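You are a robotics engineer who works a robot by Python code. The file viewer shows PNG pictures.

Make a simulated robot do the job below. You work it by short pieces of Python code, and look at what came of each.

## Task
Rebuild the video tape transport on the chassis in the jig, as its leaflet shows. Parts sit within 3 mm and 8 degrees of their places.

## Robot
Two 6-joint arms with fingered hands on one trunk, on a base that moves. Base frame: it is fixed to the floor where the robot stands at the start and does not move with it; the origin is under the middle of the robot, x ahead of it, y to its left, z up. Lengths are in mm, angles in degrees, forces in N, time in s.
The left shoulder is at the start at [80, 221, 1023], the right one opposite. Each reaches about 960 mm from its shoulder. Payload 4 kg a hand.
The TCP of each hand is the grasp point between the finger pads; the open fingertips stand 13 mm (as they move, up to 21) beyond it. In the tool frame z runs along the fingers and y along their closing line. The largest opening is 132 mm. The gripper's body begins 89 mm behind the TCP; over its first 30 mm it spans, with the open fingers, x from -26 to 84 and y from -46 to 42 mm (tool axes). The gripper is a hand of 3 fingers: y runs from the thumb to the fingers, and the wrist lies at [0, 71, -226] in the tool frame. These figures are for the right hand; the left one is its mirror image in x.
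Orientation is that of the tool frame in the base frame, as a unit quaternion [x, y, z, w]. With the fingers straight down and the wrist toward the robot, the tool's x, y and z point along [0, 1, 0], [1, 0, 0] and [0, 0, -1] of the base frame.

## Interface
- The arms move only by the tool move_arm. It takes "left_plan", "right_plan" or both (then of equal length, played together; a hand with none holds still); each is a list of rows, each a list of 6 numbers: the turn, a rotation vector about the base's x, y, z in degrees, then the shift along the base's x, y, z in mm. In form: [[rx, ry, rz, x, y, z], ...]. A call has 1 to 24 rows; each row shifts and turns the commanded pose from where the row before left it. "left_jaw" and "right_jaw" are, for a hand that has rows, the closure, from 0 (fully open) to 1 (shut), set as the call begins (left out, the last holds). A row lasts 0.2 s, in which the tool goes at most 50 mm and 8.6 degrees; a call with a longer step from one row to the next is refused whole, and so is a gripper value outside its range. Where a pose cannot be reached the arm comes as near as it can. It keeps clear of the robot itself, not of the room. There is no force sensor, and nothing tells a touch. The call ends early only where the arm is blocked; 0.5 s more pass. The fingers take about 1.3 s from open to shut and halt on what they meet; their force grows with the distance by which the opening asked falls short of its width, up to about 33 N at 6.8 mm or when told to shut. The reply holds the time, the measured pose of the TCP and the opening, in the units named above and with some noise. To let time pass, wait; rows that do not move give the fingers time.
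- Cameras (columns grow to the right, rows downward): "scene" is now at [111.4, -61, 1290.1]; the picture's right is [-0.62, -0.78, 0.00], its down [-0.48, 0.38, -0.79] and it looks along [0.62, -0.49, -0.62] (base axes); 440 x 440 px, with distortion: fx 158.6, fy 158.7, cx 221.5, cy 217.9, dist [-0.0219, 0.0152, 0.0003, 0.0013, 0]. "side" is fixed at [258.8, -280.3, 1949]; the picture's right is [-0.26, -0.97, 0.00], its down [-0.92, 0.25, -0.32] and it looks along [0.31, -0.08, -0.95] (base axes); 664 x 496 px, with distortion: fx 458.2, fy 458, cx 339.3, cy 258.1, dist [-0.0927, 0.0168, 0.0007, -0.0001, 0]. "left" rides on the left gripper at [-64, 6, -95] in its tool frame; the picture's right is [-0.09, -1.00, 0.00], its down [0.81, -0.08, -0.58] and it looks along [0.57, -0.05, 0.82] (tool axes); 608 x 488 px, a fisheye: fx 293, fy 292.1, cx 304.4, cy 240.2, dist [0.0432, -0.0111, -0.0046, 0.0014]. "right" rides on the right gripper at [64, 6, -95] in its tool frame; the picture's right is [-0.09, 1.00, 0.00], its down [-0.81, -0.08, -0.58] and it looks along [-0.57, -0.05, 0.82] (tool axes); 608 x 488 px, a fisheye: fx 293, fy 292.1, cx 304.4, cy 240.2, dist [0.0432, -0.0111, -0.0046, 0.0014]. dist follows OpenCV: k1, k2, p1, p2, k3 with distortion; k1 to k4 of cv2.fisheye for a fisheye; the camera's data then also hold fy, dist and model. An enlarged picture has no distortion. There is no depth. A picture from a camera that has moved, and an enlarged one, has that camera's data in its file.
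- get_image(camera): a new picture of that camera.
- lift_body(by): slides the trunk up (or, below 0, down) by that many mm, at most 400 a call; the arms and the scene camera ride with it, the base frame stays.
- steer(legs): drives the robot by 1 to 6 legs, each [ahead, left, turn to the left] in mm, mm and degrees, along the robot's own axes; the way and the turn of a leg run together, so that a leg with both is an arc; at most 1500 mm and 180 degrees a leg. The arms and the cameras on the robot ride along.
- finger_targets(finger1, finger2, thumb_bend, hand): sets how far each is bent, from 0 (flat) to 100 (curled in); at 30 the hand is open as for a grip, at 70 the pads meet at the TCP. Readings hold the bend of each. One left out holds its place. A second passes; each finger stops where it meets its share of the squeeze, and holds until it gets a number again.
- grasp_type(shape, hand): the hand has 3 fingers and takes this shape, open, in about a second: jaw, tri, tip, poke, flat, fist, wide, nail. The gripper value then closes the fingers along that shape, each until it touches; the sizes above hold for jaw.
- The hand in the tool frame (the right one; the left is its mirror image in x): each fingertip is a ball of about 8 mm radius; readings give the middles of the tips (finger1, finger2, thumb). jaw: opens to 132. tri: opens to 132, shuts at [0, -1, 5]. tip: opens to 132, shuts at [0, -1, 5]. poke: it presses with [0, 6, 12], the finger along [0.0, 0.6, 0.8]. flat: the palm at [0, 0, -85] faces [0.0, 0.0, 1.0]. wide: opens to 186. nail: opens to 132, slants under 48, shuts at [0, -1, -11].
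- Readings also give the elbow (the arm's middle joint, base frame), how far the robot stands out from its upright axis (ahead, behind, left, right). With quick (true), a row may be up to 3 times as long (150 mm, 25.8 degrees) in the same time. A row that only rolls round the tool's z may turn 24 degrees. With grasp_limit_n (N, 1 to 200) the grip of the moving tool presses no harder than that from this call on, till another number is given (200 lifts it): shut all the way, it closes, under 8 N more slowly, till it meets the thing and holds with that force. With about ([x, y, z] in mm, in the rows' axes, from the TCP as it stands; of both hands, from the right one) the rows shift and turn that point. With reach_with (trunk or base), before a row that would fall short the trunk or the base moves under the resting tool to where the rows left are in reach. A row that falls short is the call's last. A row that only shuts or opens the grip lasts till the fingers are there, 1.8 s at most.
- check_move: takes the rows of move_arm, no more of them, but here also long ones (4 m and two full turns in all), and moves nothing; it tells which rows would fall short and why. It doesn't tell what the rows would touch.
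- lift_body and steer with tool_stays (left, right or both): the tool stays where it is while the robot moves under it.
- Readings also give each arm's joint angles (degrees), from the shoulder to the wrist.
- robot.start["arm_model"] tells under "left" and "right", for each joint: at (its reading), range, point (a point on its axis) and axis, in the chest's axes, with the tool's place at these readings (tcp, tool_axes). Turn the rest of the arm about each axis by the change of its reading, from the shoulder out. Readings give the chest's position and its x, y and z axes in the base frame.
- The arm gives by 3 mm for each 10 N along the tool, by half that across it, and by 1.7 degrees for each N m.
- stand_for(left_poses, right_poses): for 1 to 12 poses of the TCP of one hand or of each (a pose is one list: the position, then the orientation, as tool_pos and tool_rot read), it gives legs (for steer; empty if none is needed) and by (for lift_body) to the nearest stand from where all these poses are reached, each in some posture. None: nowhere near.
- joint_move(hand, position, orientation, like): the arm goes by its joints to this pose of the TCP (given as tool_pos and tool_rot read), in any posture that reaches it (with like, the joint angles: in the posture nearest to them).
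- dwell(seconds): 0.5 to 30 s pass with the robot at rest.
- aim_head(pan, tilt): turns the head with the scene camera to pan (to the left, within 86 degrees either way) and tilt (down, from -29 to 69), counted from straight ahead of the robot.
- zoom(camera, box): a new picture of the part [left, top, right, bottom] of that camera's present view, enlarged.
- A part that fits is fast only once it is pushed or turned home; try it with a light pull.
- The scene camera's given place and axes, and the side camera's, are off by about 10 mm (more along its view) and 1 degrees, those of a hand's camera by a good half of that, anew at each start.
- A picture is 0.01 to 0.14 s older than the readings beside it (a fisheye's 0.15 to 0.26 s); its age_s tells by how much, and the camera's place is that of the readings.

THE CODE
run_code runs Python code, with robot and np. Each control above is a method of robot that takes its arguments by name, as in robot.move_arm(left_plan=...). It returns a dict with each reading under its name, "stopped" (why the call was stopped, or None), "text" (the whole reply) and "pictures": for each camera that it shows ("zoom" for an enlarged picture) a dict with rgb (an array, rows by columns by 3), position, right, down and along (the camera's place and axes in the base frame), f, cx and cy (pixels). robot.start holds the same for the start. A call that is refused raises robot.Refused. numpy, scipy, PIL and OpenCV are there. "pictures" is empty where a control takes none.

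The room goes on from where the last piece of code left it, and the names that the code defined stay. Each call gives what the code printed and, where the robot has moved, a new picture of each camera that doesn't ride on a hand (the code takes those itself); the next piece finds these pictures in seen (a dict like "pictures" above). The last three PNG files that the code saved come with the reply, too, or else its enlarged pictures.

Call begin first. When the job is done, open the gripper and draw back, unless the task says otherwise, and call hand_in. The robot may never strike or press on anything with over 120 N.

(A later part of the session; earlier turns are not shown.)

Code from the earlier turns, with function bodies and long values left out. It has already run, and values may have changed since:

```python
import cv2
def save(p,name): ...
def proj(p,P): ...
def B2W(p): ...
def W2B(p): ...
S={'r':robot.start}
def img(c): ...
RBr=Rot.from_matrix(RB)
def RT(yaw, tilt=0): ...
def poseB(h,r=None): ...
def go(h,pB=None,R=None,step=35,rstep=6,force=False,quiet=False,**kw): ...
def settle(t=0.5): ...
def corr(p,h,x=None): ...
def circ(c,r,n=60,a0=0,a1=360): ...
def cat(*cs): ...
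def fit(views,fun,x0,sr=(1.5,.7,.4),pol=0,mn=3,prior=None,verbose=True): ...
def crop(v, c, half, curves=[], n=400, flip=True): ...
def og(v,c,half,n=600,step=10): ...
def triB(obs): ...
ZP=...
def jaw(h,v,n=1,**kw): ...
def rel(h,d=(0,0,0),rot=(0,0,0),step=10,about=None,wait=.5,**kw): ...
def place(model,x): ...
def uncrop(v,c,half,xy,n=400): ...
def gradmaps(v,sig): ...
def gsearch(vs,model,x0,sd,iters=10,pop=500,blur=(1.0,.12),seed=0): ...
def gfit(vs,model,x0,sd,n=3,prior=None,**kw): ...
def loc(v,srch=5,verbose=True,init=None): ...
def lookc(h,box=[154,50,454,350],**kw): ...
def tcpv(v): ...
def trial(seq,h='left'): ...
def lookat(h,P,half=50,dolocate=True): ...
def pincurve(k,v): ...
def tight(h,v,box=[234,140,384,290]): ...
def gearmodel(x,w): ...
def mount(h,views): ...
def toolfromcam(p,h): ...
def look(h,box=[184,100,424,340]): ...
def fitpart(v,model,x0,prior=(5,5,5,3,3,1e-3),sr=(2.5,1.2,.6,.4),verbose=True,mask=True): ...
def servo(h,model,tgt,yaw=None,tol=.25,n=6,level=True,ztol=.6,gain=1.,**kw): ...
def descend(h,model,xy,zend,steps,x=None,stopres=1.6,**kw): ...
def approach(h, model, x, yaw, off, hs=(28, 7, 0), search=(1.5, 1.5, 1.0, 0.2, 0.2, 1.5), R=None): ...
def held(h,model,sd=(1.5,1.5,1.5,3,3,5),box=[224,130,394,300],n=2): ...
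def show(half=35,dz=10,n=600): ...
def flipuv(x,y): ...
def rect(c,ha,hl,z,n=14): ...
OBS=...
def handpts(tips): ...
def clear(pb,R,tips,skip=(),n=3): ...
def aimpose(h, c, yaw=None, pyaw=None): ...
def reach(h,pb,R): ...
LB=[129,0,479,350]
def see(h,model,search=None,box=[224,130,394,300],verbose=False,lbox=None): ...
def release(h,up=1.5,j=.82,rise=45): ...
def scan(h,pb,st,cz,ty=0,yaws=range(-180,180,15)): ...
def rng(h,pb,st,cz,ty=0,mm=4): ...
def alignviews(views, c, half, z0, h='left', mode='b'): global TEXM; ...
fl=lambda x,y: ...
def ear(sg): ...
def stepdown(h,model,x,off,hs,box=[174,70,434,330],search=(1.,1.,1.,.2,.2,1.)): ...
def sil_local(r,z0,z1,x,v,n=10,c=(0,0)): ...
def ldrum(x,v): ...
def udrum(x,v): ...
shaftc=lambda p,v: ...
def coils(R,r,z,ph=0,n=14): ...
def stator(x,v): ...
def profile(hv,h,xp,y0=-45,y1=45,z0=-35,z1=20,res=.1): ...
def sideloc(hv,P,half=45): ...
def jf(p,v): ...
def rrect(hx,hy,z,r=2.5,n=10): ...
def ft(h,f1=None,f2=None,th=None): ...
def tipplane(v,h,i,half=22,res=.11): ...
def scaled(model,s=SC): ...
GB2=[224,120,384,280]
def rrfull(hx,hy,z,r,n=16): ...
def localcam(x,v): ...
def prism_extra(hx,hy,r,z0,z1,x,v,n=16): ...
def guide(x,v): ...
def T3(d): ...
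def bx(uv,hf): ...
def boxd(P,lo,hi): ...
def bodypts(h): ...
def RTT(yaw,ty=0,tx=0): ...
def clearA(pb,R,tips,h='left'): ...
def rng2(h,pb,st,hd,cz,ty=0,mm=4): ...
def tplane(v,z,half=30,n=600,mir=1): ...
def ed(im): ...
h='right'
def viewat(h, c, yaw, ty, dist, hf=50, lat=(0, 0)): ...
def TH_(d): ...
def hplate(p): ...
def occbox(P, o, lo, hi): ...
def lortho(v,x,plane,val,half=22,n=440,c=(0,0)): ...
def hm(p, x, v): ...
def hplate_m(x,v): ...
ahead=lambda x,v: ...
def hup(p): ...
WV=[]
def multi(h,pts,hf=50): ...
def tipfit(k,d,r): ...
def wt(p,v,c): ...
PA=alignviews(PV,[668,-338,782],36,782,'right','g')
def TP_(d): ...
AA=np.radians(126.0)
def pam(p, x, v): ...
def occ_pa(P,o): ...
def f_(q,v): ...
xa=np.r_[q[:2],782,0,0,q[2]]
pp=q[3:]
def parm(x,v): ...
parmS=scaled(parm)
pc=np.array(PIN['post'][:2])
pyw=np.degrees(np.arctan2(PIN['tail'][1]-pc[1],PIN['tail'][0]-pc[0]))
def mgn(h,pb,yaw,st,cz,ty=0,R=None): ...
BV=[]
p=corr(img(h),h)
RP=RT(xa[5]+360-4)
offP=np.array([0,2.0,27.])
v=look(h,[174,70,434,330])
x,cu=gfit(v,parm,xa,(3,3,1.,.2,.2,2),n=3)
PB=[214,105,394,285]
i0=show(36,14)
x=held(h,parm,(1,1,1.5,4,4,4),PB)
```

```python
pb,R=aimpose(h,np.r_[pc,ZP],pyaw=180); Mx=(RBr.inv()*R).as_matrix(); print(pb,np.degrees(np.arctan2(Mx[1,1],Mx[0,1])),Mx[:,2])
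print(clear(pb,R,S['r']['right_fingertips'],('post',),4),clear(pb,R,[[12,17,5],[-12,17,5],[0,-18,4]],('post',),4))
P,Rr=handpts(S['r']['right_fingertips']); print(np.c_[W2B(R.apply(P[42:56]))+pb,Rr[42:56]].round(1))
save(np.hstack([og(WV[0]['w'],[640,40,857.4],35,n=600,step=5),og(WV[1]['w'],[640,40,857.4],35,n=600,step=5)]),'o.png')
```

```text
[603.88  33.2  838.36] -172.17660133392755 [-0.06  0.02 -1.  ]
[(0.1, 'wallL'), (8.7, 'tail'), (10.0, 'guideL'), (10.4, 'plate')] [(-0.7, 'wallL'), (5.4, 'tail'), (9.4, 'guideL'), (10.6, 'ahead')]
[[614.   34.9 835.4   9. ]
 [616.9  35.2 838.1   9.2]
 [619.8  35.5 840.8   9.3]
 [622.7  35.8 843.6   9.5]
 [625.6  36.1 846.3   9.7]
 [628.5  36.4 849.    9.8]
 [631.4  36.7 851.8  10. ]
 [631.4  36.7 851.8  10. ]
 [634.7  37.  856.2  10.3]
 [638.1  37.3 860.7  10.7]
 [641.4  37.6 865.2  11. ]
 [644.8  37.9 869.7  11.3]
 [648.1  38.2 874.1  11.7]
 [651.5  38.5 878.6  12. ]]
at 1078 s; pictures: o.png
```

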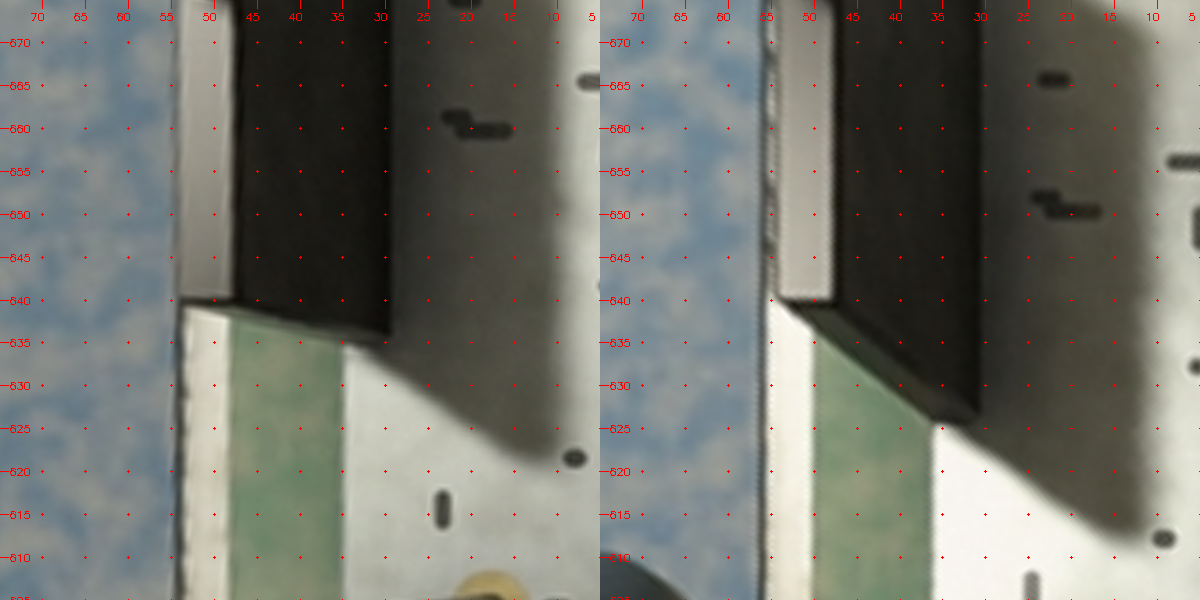

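```python
rel(h,[0,0,30],step=7,wait=0); rel(h,[0,0,90],step=15,wait=0)
pb,R=aimpose(h,np.r_[pc,ZP+90],pyaw=pyw); print(pb,reach(h,pb,R))
go(h,pb,R,step=18,rstep=3); rel(h,[0,0,-30],step=10)
S['inl']=0; x=see(h,parmS,search=(1,1,1,2,2,2),box=PB,verbose=True)
v=S['last'][0]; save(np.hstack([show(36,15),crop(v,np.r_[pc,ZP+20],70,[pincurve(k,v) for k in('capstan','post','tail')],n=600)]),'o.png')
```

```text
[603.88  33.2  928.36] (38, array([ -66.,   34.,    0.,   63.,  -31.,  -77., -119.]))
right at [605.   34.9 930.1] yaw -172.0 tilt 3.8 w 2.1 mg 15
loc [0.01, -0.03, 0.06, -0.36, 0.55, -1.4] slots 10 med 0.034
search [0.907, 0.907] fit [600.99, 34.53, 870.43, 0.14, 2.56, -179.9] med 0.017 inl 1.00 n 117
part [600.99, 34.53, 870.43, 0.14, 2.56, -179.9] slip [-0.08, 0.61, 0.17] 2.5 deg inl 0.93 slots 10 w 2.1
at 1088 s; pictures: scene, side, o.png
```

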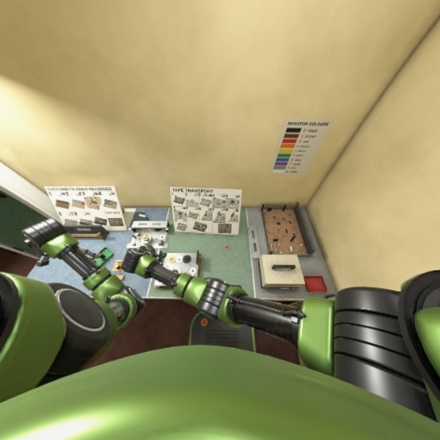

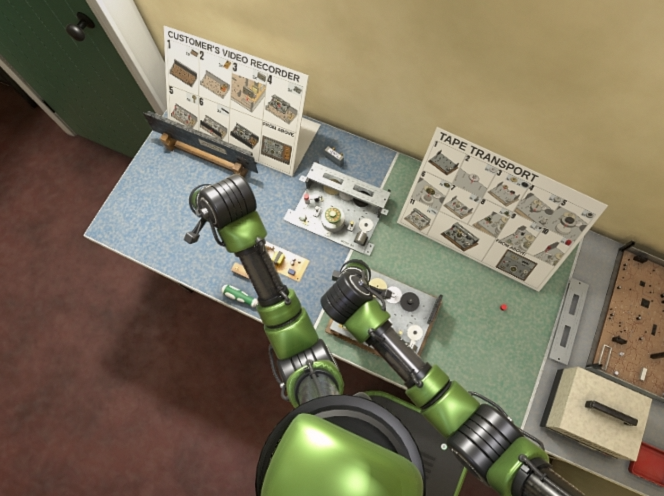

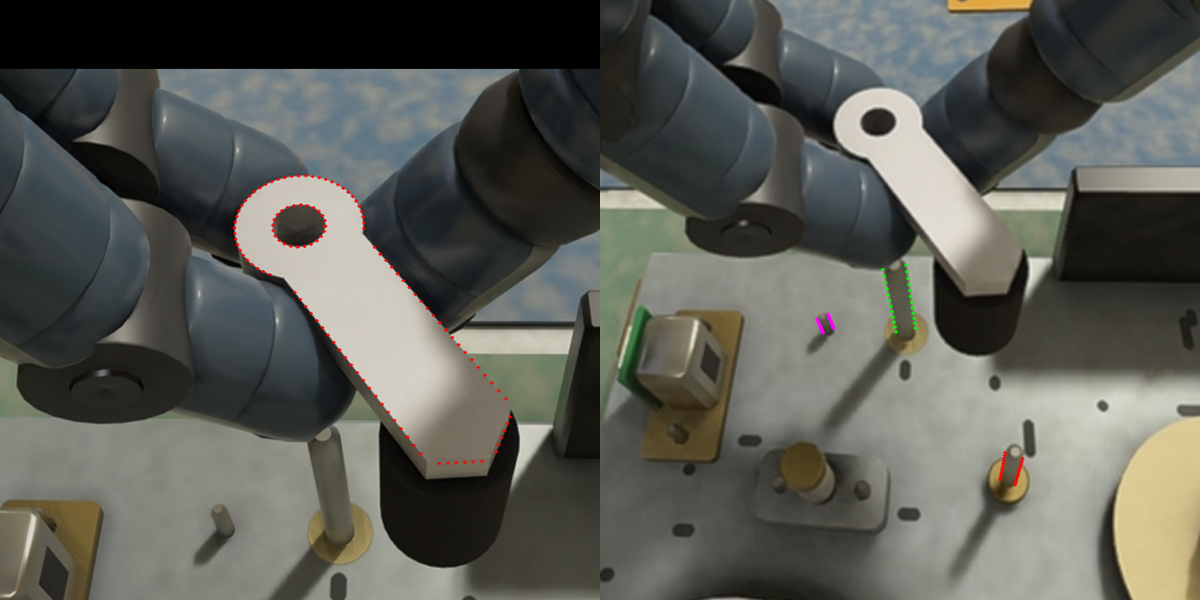

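```python
def rollm(p,x,v):
    an=np.radians(p[3]); c=p[0]*np.array([np.cos(an),np.sin(an)]); o=localcam(x,v); ph=np.degrees(np.arctan2(o[1]-c[1],o[0]-c[0]))
    return cat(sil_local(p[1],p[2]+1.5,21,x,v,14,c=c),circ([c[0],c[1],p[2]],p[1],30,ph-70,ph+70))
def occ_top(P,o):
    d=o-P; k=np.zeros(len(P),bool); u=np.array([np.cos(AA),np.sin(AA)]); n=np.array([-u[1],u[0]])
    for zz in (26,28,30):
        t=(zz-P[:,2])/d[:,2]; q=P[:,:2]+t[:,None]*d[:,:2]; k|=(np.linalg.norm(q,axis=1)<7.5)|((q@u>0)&(q@u<33)&(abs(q@n)<5.6))
    return k
rp0=np.array([27,7,5,126.])
vs=[PA[0],PA[1],PA[4]]
def f_(p,v):
    m=rollm(p,xa,v); k=~occ_top(rollm(rp0,xa,v)[0],localcam(xa,v)); return place((m[0][k],m[1][k]),xa)
rp_=fit(vs,f_,rp0,sr=(1.,.6,.4,.3))
save(np.hstack([crop(v,place((np.array([[-15,21,12.]]),np.zeros((1,3))),xa)[0][0],18,[f_(rp_,v)],n=450) for v in vs]),'o.png')
```

```text
fit [27.04, 6.93, 5.9, 126.0] med 0.014 inl 1.00 n 95
at 1088 s; pictures: o.png
```

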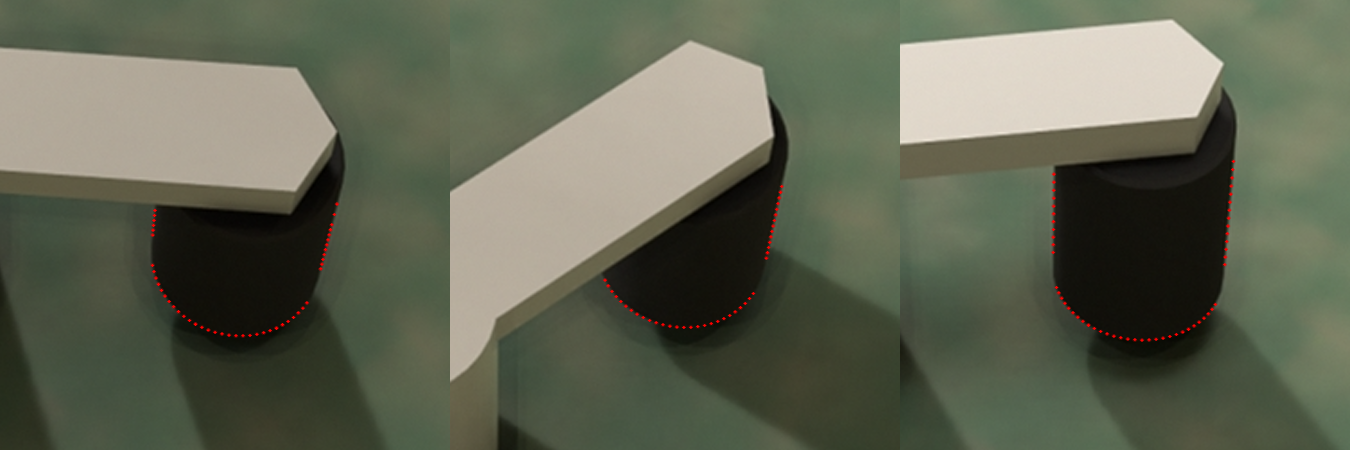

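```python
def parm(x,v):
    o=localcam(x,v); t,l=pam(pp,x,v); k=~occ_pa(l[0],o); m=rollm(rp_,x,v); k2=~occ_top(m[0],o); return cat(t,(l[0][k],l[1][k]),(m[0][k2],m[1][k2]))
parmS=scaled(parm); S['inl']=0
x=see(h,parmS,search=(1,1,1,2,2,2),box=PB)
x=servo(h,parmS,[pc[0],pc[1],852.3+10],yaw=pyw,gain=.6,tol=.6,ztol=1,n=3,box=PB)
save(show(36,15),'o.png'); print(poseB(h))
```

```text
search [0.928, 0.928] fit [601.32, 35.12, 869.83, 0.37, 1.68, -180.01] med 0.012 inl 1.00 n 172
part [601.32, 35.12, 869.83, 0.37, 1.68, -180.01] slip [-0.52, -0.46, 0.59] 0.9 deg inl 0.92 slots 10 w 2.1
part [601.33, 35.12, 869.83, 0.37, 1.68, 179.99] slip [0.0, 0.0, -0.0] 0.0 deg inl 0.92 slots 10 w 2.1
part [601.32, 33.04, 862.78, 0.19, -0.24, 179.99] slip [0.02, 0.01, -0.01] 0.0 deg inl 0.92 slots 10 w 2.1
(array([604.07,  31.47, 891.3 ]), np.float64(-171.9717078409518), np.float64(2.090582377196377))
at 1089 s; pictures: scene, side, o.png
```

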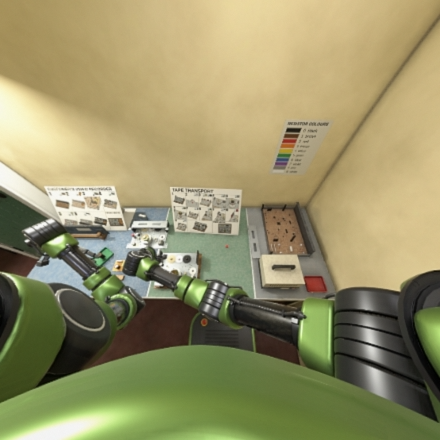

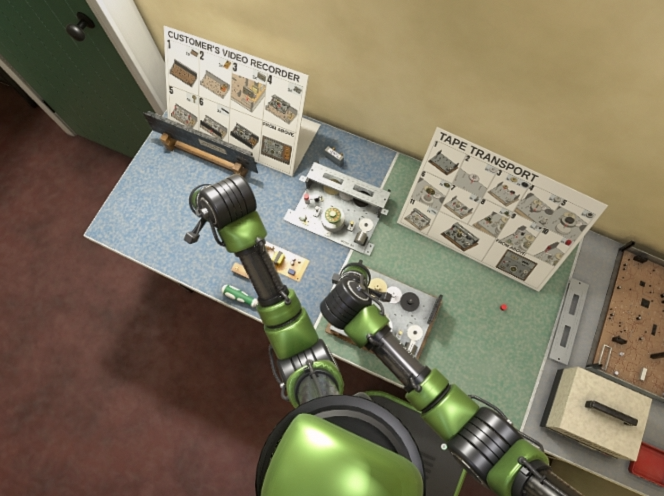

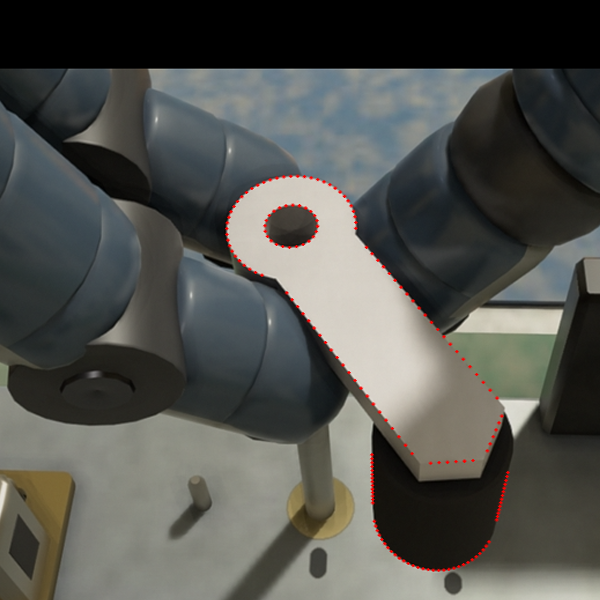

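```python
x=servo(h,parmS,[pc[0],pc[1],852.3+2.4],yaw=pyw,gain=.5,tol=.3,n=6,box=PB)
if np.hypot(*(x[:2]-pc))<.55:
    x=descend(h,parmS,pc,ZP+13,[2,1.5,1.5,2.5,3,4,4,4,4,3],x=x,box=PB)
save(np.hstack([show(36,15),cv2.resize(img(h)['rgb'],(748,600))]),'o.png')
```

```text
part [601.32, 33.04, 862.78, 0.19, -0.24, 179.99] slip [0.0, -0.0, 0.0] 0.0 deg inl 0.92 slots 10 w 2.1
part [600.39, 33.15, 854.24, 0.02, -0.32, -180.01] slip [0.01, -0.0, 0.01] 0.1 deg inl 0.94 slots 9 w 2.1
part [600.39, 33.23, 854.32, 0.06, -0.3, 180.0] slip [-0.01, 0.01, -0.01] 0.0 deg inl 0.93 slots 9 w 2.1
part [600.54, 33.35, 854.27, 0.15, -0.26, 179.99] slip [0.0, -0.0, 0.0] 0.0 deg inl 0.93 slots 9 w 2.1
part [601.61, 34.19, 855.16, 0.04, -0.24, 179.99] slip [0.01, 0.0, 0.01] 0.0 deg inl 0.94 slots 9 w 2.1
part [601.41, 33.12, 854.83, 0.02, -0.24, 179.97] slip [0.0, -0.01, 0.01] 0.0 deg inl 0.94 slots 9 w 2.1
part [601.39, 33.19, 854.93, 0.06, -0.23, 179.99] slip [-0.01, 0.01, -0.01] 0.0 deg inl 0.93 slots 9 w 2.1
part [601.38, 34.5, 852.84, 0.05, -0.23, 179.98] slip [0.0, 0.0, -0.01] 0.0 deg inl 0.93 slots 9 w 2.1
   lag -0.09  off [0.37 1.15]
part [601.29, 33.66, 850.87, 0.04, -0.15, 180.08] slip [0.04, 0.04, -0.01] 0.1 deg inl 0.94 slots 9 w 2.1
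   lag -0.56  off [0.28 0.31]
part [600.54, 32.82, 848.89, 0.04, -0.41, -179.84] slip [0.02, -0.08, -0.01] 0.2 deg inl 0.95 slots 9 w 2.1
   lag -1.04  off [-0.47 -0.53]
part [600.59, 33.0, 847.01, -0.35, -0.54, -179.82] slip [0.17, -0.05, -0.01] 0.4 deg inl 0.96 slots 9 w 2.1
   lag -0.42  off [-0.42 -0.35]
part [601.39, 33.04, 844.11, -0.15, -0.17, -179.91] slip [-0.08, 0.15, 0.01] 0.4 deg inl 0.96 slots 9 w 2.1
   lag -0.32  off [ 0.38 -0.31]
part [600.67, 32.88, 840.16, -0.8, -0.81, -179.71] slip [0.3, -0.23, -0.04] 0.9 deg inl 0.96 slots 9 w 2.1
   lag -0.27  off [-0.34 -0.47]
part [600.7, 32.87, 835.24, -0.81, -0.58, -179.7] slip [-0.01, 0.08, -0.0] 0.2 deg inl 0.97 slots 9 w 2.1
   lag -1.19  off [-0.31 -0.48]
part [601.01, 33.13, 832.45, -1.06, 0.35, -179.99] slip [0.05, 0.54, -0.04] 1.0 deg inl 0.97 slots 9 w 2.0
   lag 0.02  off [-0.   -0.22]
part [601.34, 32.88, 828.73, -0.95, 0.06, -179.99] slip [0.04, 0.19, -0.12] 0.3 deg inl 0.98 slots 9 w 1.9
   lag 0.30  off [ 0.33 -0.47]
part [600.79, 33.2, 826.1, -0.7, 0.19, -180.06] slip [-0.06, -0.05, -0.11] 0.4 deg inl 0.95 slots 9 w 2.3
   lag 0.13  off [-0.22 -0.15]
at 1108 s; pictures: scene, side, o.png
```

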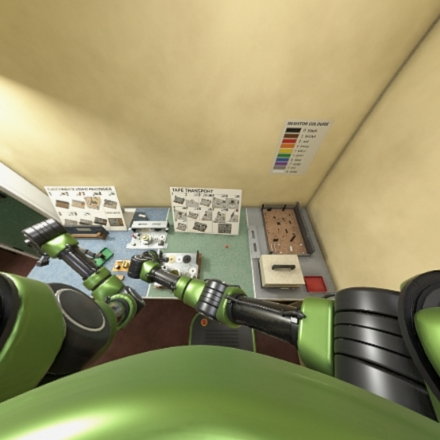

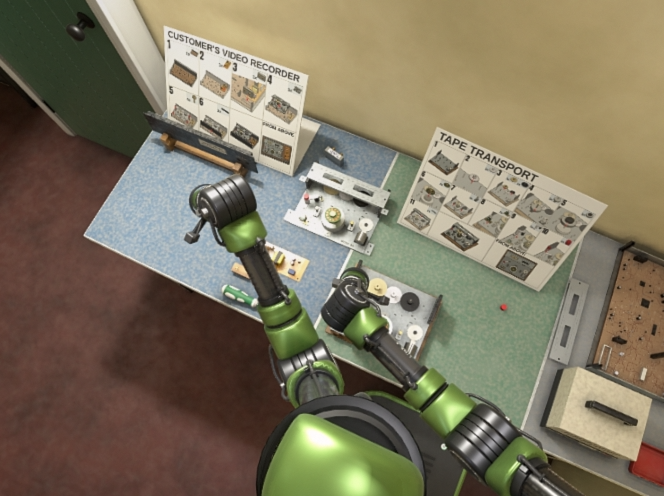

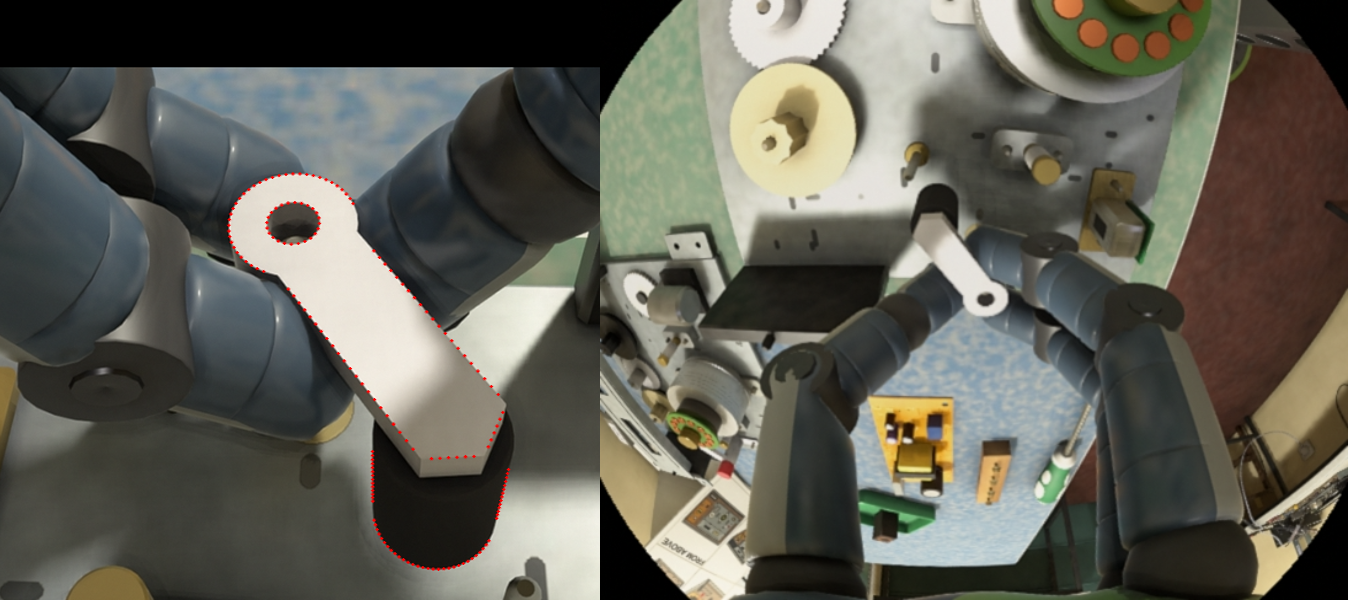

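```python
x=descend(h,parmS,pc,ZP+6.5,[2,1.5,1.5,1.6],x=x,box=PB)
for p_,y_ in (([560,190,930],-110),([560,190,930],-120),([600,200,930],-125)): print(reach('left',p_,RT(y_)))
go('left',[570,200,940],-112); settle()
p=corr(img('left'),'left'); uv=proj(p,B2W([610,38,840])); print(uv); vl=look('left',bx(uv,70)); save(np.hstack([crop(vl,[610,38,840],55,n=700),cv2.resize(p['rgb'],(872,700))]),'o.png')
```

```text
part [600.76, 33.17, 824.12, -0.74, 0.21, 179.77] slip [-0.06, 0.01, 0.05] 0.2 deg inl 0.97 slots 9 w 2.3
   lag 0.02  off [-0.25 -0.18]
part [600.81, 33.06, 822.52, -0.94, 0.18, 179.71] slip [0.05, 0.01, 0.0] 0.2 deg inl 0.97 slots 9 w 2.3
   lag -0.08  off [-0.2  -0.29]
part [600.83, 33.05, 820.96, -0.77, 0.21, 179.7] slip [-0.02, 0.01, -0.0] 0.1 deg inl 0.95 slots 9 w 2.3
   lag -0.14  off [-0.18 -0.3 ]
part [600.94, 33.42, 819.23, -0.12, 0.12, 179.92] slip [-0.07, 0.01, -0.14] 0.8 deg inl 0.90 slots 8 w 2.3
   lag -0.27  off [-0.07  0.07]
(19, array([  42.,  -11.,    0.,  123.,  -18.,  -75., -153.]))
(7, array([  44.,  -12.,    0.,  123.,  -11.,  -72., -165.]))
(5, array([  42.,   -6.,    0.,  118.,   -9.,  -72., -167.]))
left at [569.1 200.6 939. ] yaw -111.7 tilt 0.2 w 131.6 mg 15
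[151.39 245.08]
at 1115 s; pictures: scene, side, o.png
```

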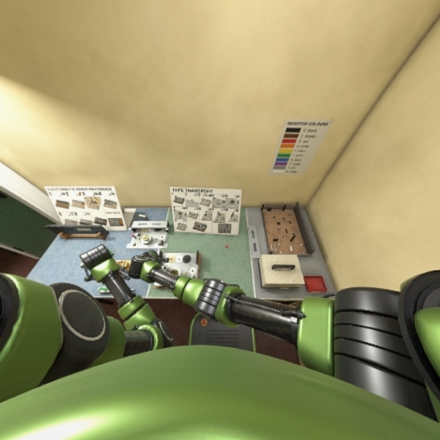

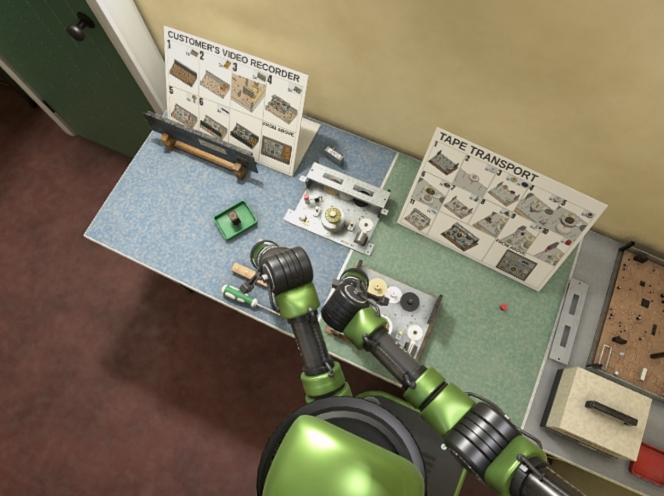

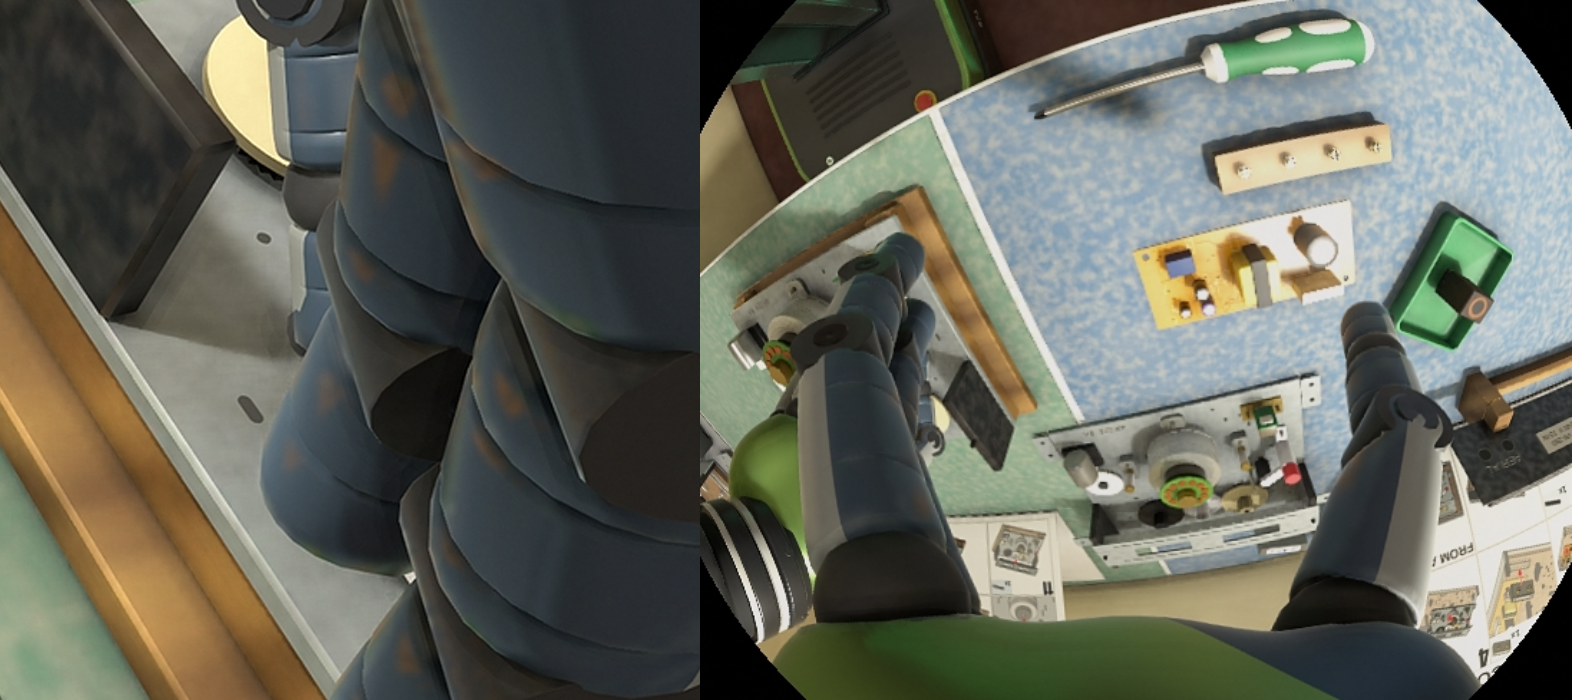

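```python
jaw('left',.9)
x=descend(h,parmS,pc,ZP-.2,[2,2,1.5,1],x=x,box=PB)
vl=look('left',bx(uv,70)); save(np.hstack([crop(vl,[610,38,840],55,n=700),show(36,15,700)]),'o.png')
```

```text
part [600.96, 33.41, 818.33, -0.17, 0.13, 179.72] slip [0.09, 0.14, -0.11] 0.2 deg inl 0.88 slots 8 w 2.1
   lag 1.10  off [-0.05  0.06]
part [601.03, 33.4, 815.9, -0.09, 0.11, 179.73] slip [0.02, -0.0, -0.03] 0.1 deg inl 0.83 slots 8 w 2.1
   lag 0.67  off [0.02 0.05]
part [601.07, 33.4, 814.04, -0.09, 0.12, 179.72] slip [0.01, 0.02, -0.01] 0.1 deg inl 0.78 slots 8 w 2.1
   lag 0.31  off [0.06 0.05]
part [601.1, 33.39, 813.77, -0.09, 0.07, 179.71] slip [0.04, 0.04, -0.18] 0.1 deg inl 0.80 slots 8 w 2.1
   lag 1.00  off [0.09 0.04]
at 1122 s; pictures: scene, side, o.png
```

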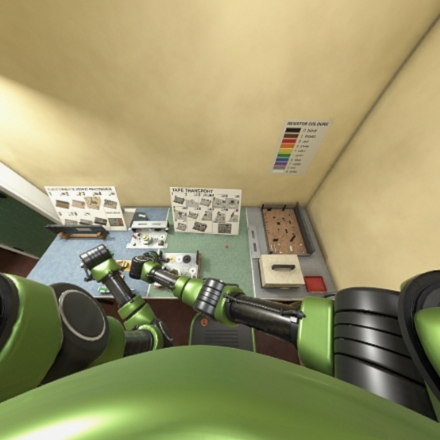

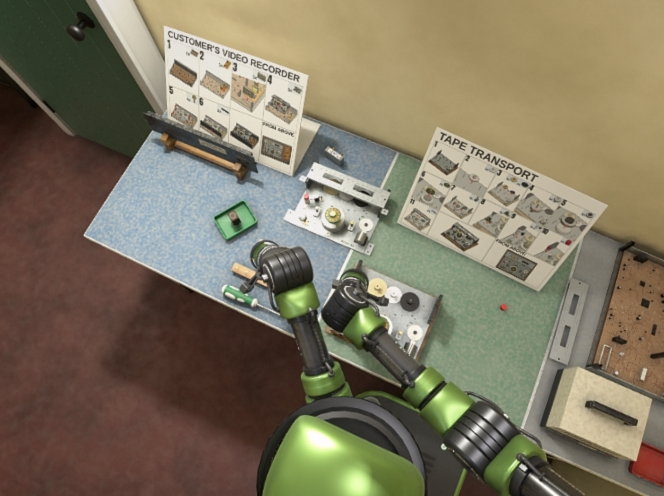

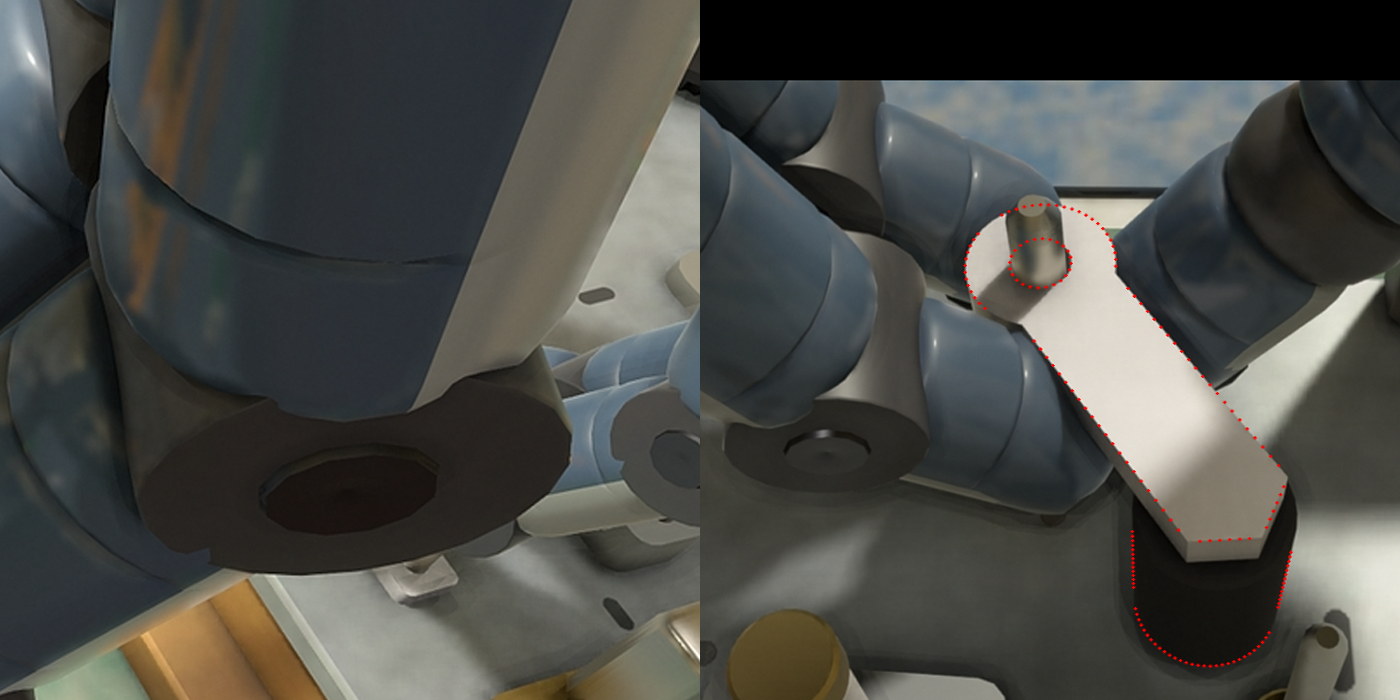

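```python
go('left',[600,330,1000],-100)
rel(h,[0,0,1.],wait=0); jaw(h,.85); print(S['r']['right_fingertips']); rel(h,[0,0,12],step=4,wait=0); rel(h,[0,0,50],step=10)
v=lookc(h,LB); vt=tight(h,v,[194,60,414,280]); x,cu=gfit(vt,parmS,np.r_[pc,ZP+.3,0,0,180],(.5,.5,.7,1,1,1.5),n=2); XPA=x.copy()
OBS['boss']=('c',pc.copy(),7,843.5); OBS['roller']=('c',pc+27*np.array([np.cos(np.radians(x[5]+126)),np.sin(np.radians(x[5]+126))]),7,843.5); OBS['armmid']=('c',(OBS['boss'][1]+OBS['roller'][1])/2,7,843.5)
save(crop(vt,np.r_[pc+[0,-10],ZP+15],50,[cu],n=700),'o.png')
```

```text
left at [ 598.7  326.8 1000. ] yaw -100.2 tilt 0.4 w 13.1 mg 16
[[11.1, 17.4, 4.4], [-11.4, 18.0, 5.6], [-0.6, -22.3, 4.2]]
loc [0.01, -0.02, 0.05, -0.41, 0.13, -2.37] slots 10 med 0.047
search [0.847, 0.846] fit [601.07, 33.47, 813.93, 0.1, 0.03, 179.66] med 0.038 inl 0.97 n 238
at 1129 s; pictures: scene, side, o.png
```

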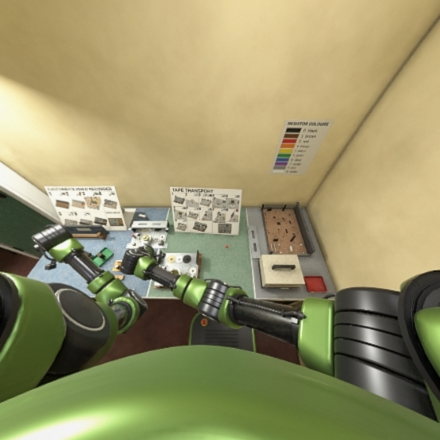

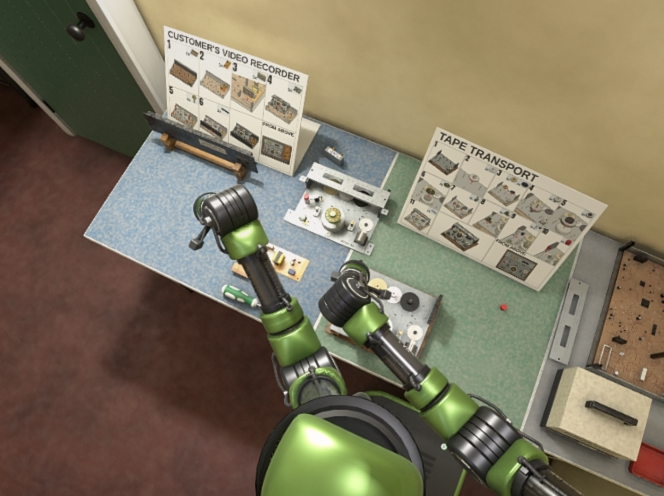

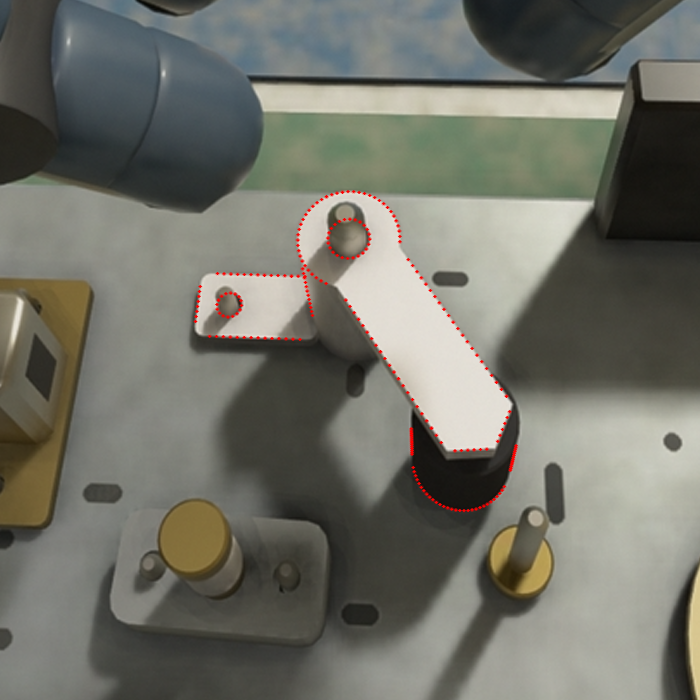

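```python
rel(h,[0,0,35],step=15); jaw(h,.55); go(h,[740,-310,940],170)
rc0=np.array([778,-333,782.]); CV_=[]
for yaw,ty in ((170,0),(125,0),(150,22),(150,-18)):
    pb,R=viewat(h,rc0+[0,0,7],yaw,ty,165); rc2=reach(h,pb,R); print(pb.round(0),rc2)
    if not rc2 or rc2[0]<3: continue
    try: go(h,pb,R)
    except RuntimeError as e_: print(e_); continue
    settle(); p=corr(img(h),h); uv=proj(p,B2W(rc0+[0,0,7])); CV_.append(look(h,bx(uv,55)))
c_=rc0+[0,0,7]
save(np.hstack([crop(v,c_,26,n=450) for v in CV_]),'o.png')
```

```text
right at [ 740.8 -311.1  940. ] yaw 170.1 tilt 0.3 w 58.6 mg 31
[ 775. -335.  845.] (34, array([ -27.,    9.,    0.,   87.,  -26.,  -63., -138.]))
right at [ 774.1 -334.1  845.2] yaw 170.1 tilt 0.1 w 58.7 mg 32
[ 775. -332.  845.] (26, array([-30.,  16.,   0.,  76., -40., -89., -95.]))
right at [ 775.3 -333.   844.3] yaw 124.7 tilt 0.3 w 58.7 mg 26
[ 786. -315.  842.] (31, array([ -35.,   29.,    0.,   54.,  -45.,  -84., -118.]))
right at [ 786.1 -313.8  843.1] yaw 150.0 tilt 21.8 w 58.7 mg 26
[ 766. -349.  842.] (53, array([ -22.,    0.,    0.,   94.,  -25.,  -58., -115.]))
right at [ 767.  -348.7  841.3] yaw 150.1 tilt 18.0 w 58.7 mg 33
at 1144 s; pictures: scene, side, o.png
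```

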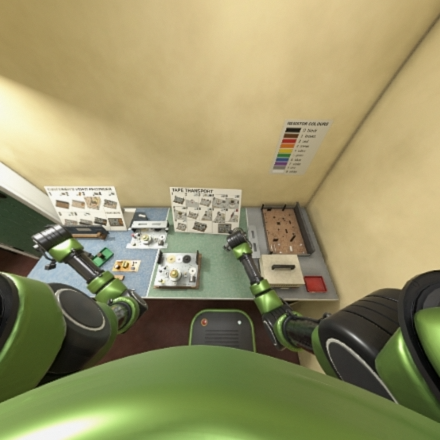

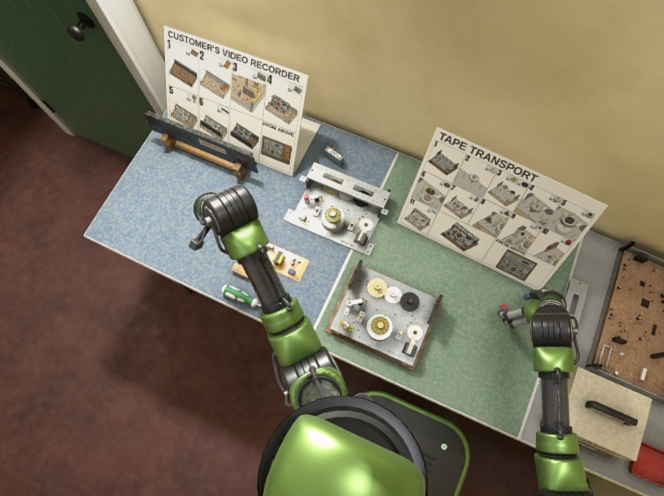

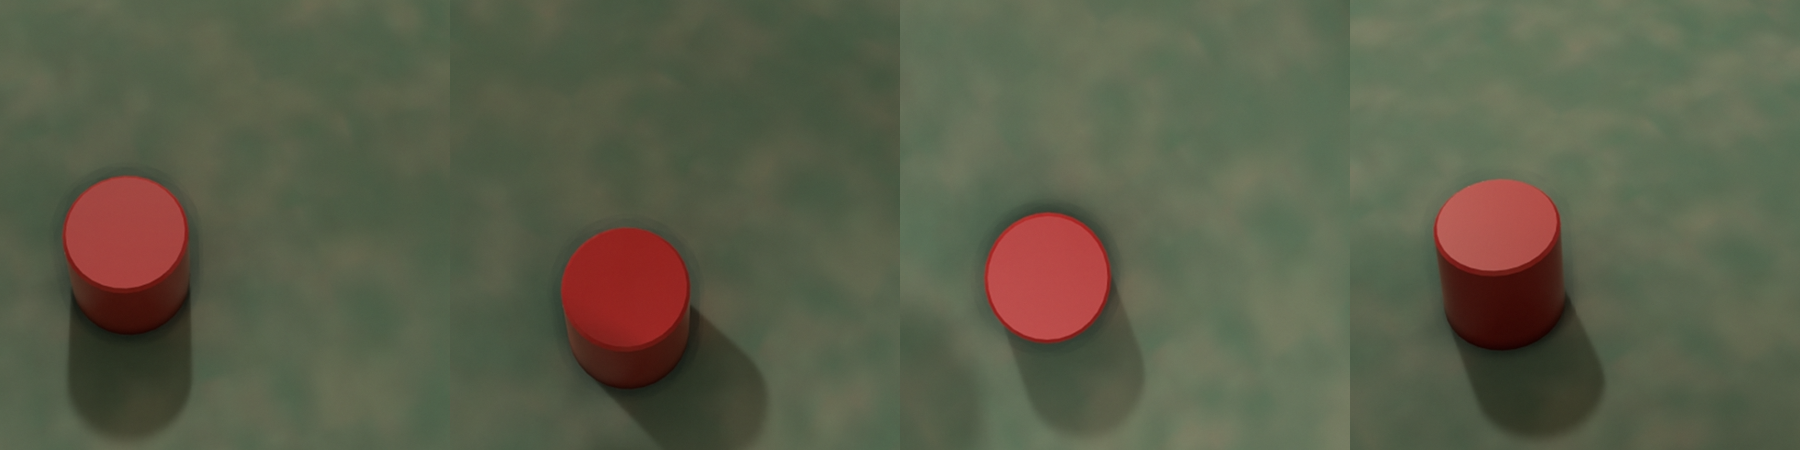

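```python
CA=alignviews(CV_,[768,-334,782],26,782,'right','g')
X,e=triB([(CA[i],uncrop(CV_[i],c_,26,xy,450)) for i,xy in {0:(126,232),1:(176,288),2:(148,277),3:(147,225)}.items()]); print(X,e)
def capm(p,x,v):
    o=localcam(x,v); ph=np.degrees(np.arctan2(o[1],o[0]))
    return cat(circ([0,0,p[1]],p[2],48),sil_local(p[0],1.5,p[1]-1.5,x,v,12),circ([0,0,p[3]],p[0],24,ph-70,ph+70))
vs=[CA[0],CA[3],CA[1]]
q=fit([CA[0],CA[3]],lambda q,v:place(capm(q[2:],np.r_[q[:2],782,0,0,0],v),np.r_[q[:2],782,0,0,0]),[X[0],X[1],7,X[2]-782,6.6,.4],sr=(.5,.35,.25))
xc=np.r_[q[:2],782,0,0,0]; cp=q[2:]; cap=lambda x,v:capm(cp,x,v); capS=scaled(cap)
save(np.hstack([crop(v,xc[:3]+[0,0,7],16,[place(cap(xc,v),xc)],n=450) for v in CA]),'o.png')
for yaw in (150,160,170,180,190):
    R=RT(yaw); pb=np.r_[pc,843.6]-W2B(R.apply([0,1.5,16.]))
    print(yaw,clear(pb,R,[[12,8,5.5],[-12,8,5.5],[0,-10.5,4]],('post',),4),clear(pb,R,[[12,17,5],[-12,17,5],[0,-20,4]],('post',),2),(reach(h,pb,R) or [None])[0])
```

```text
align 36 0.1060266300811053 [[0.9, 0.5, -0.1], [0.0, 0.2, 0.5], [-0.1, -0.3, -0.4], [-0.9, -0.4, -0.4]]
[ 767.33 -332.79  794.52] [0.11, 0.22, 0.16, 0.1]
fit [767.28, -332.7, 6.95, 12.94, 6.64, -0.25] med 0.040 inl 1.00 n 190
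150 [(3.1, 'armmid'), (3.5, 'boss'), (6.6, 'roller'), (19.8, 'guideL')] [(3.7, 'armmid'), (3.9, 'roller')] None
160 [(3.1, 'armmid'), (3.5, 'boss'), (7.6, 'roller'), (18.2, 'guideL')] [(4.4, 'armmid'), (5.6, 'roller')] 27
170 [(3.4, 'armmid'), (3.5, 'boss'), (8.9, 'roller'), (16.4, 'wallL')] [(5.6, 'armmid'), (7.8, 'boss')] 36
180 [(3.5, 'boss'), (3.9, 'armmid'), (10.5, 'roller'), (13.2, 'wallL')] [(7.0, 'armmid'), (7.8, 'boss')] 39
190 [(2.9, 'armmid'), (3.5, 'boss'), (9.4, 'roller'), (11.1, 'wallL')] [(6.4, 'wallL'), (7.8, 'boss')] 39
at 1144 s; pictures: o.png
```

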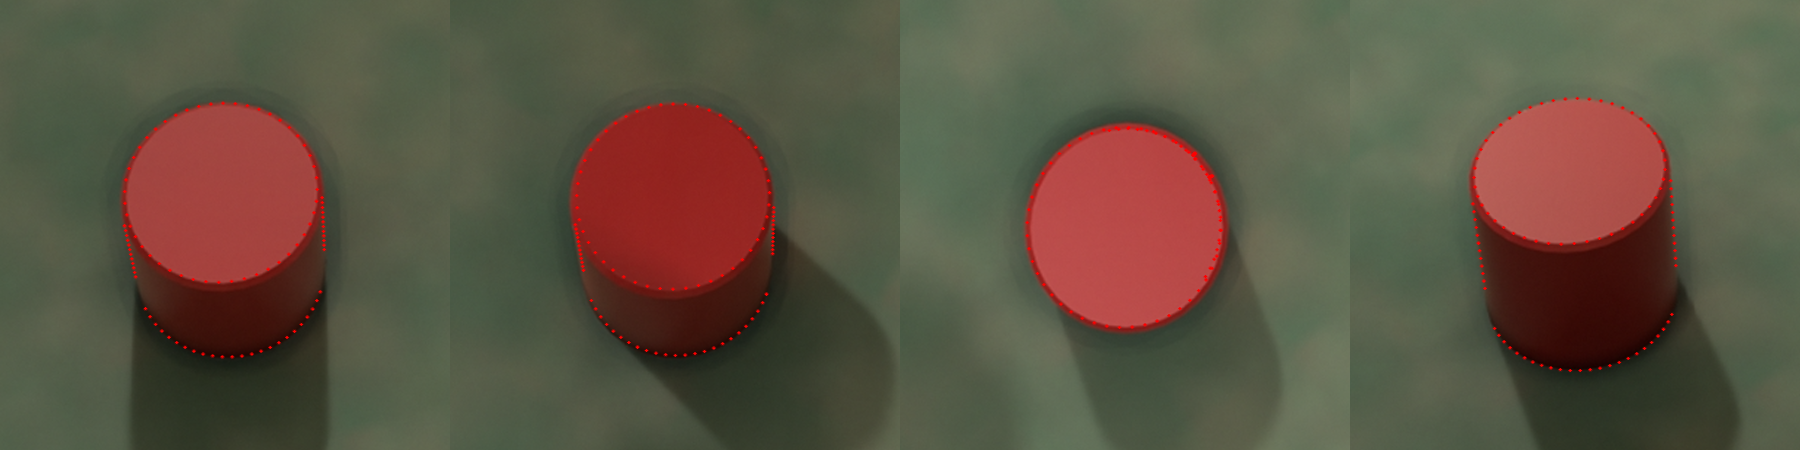

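```python
RC=RT(176); offC=np.array([0,1.2,15.9]); jaw(h,.8,grasp_limit_n=4)
go(h,xc[:3]-W2B(RC.apply(offC))+[0,0,40],RC); settle()
SRC=(1.,1.,1.,.15,.15,1e-3)
v=look(h,[194,90,414,310]); x,cu=gfit(v,cap,xc,(2,2,1.,.15,.15,1e-3),n=3); S['last']=(v,v,x,cu)
x=stepdown(h,cap,x,offC,[20,8,2.5,0],box=GB2,search=SRC); print(S['r']['right_fingertips'],poseB(h))
save(np.hstack([show(25,7),cv2.resize(img(h)['rgb'],(748,600))]),'o.png')
```

```text
right at [ 767.8 -332.5  838.8] yaw 175.8 tilt 0.3 w 26.2 mg 28
search [0.943, 0.943, 0.943] fit [766.13, -332.96, 782.54, 0.09, -0.08, 0.0] med 0.037 inl 0.92 n 101
search [0.926] fit [767.72, -332.18, 781.96, 0.08, 0.02, 0.0] med 0.027 inl 1.00 n 101
   in tool [-0.57  0.34 37.15]
search [0.93] fit [767.3, -332.49, 781.26, 0.04, 0.06, 0.0] med 0.024 inl 1.00 n 96
   in tool [-0.11  1.4  23.53]
search [0.923] fit [765.91, -332.58, 781.19, 0.05, 0.08, 0.0] med 0.024 inl 1.00 n 93
   in tool [-0.48  1.2  17.92]
search [0.916] fit [767.66, -332.08, 780.81, 0.03, 0.1, 0.0] med 0.020 inl 1.00 n 91
   in tool [ 0.38  1.04 16.24]
[[12.1, 20.6, 5.9], [-11.4, 21.1, 6.3], [0.1, -22.2, 4.6]] (array([ 766.61, -332.56,  797.2 ]), np.float64(175.7565221835056), np.float64(0.1620516433093395))
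at 1153 s; pictures: scene, side, o.png
```

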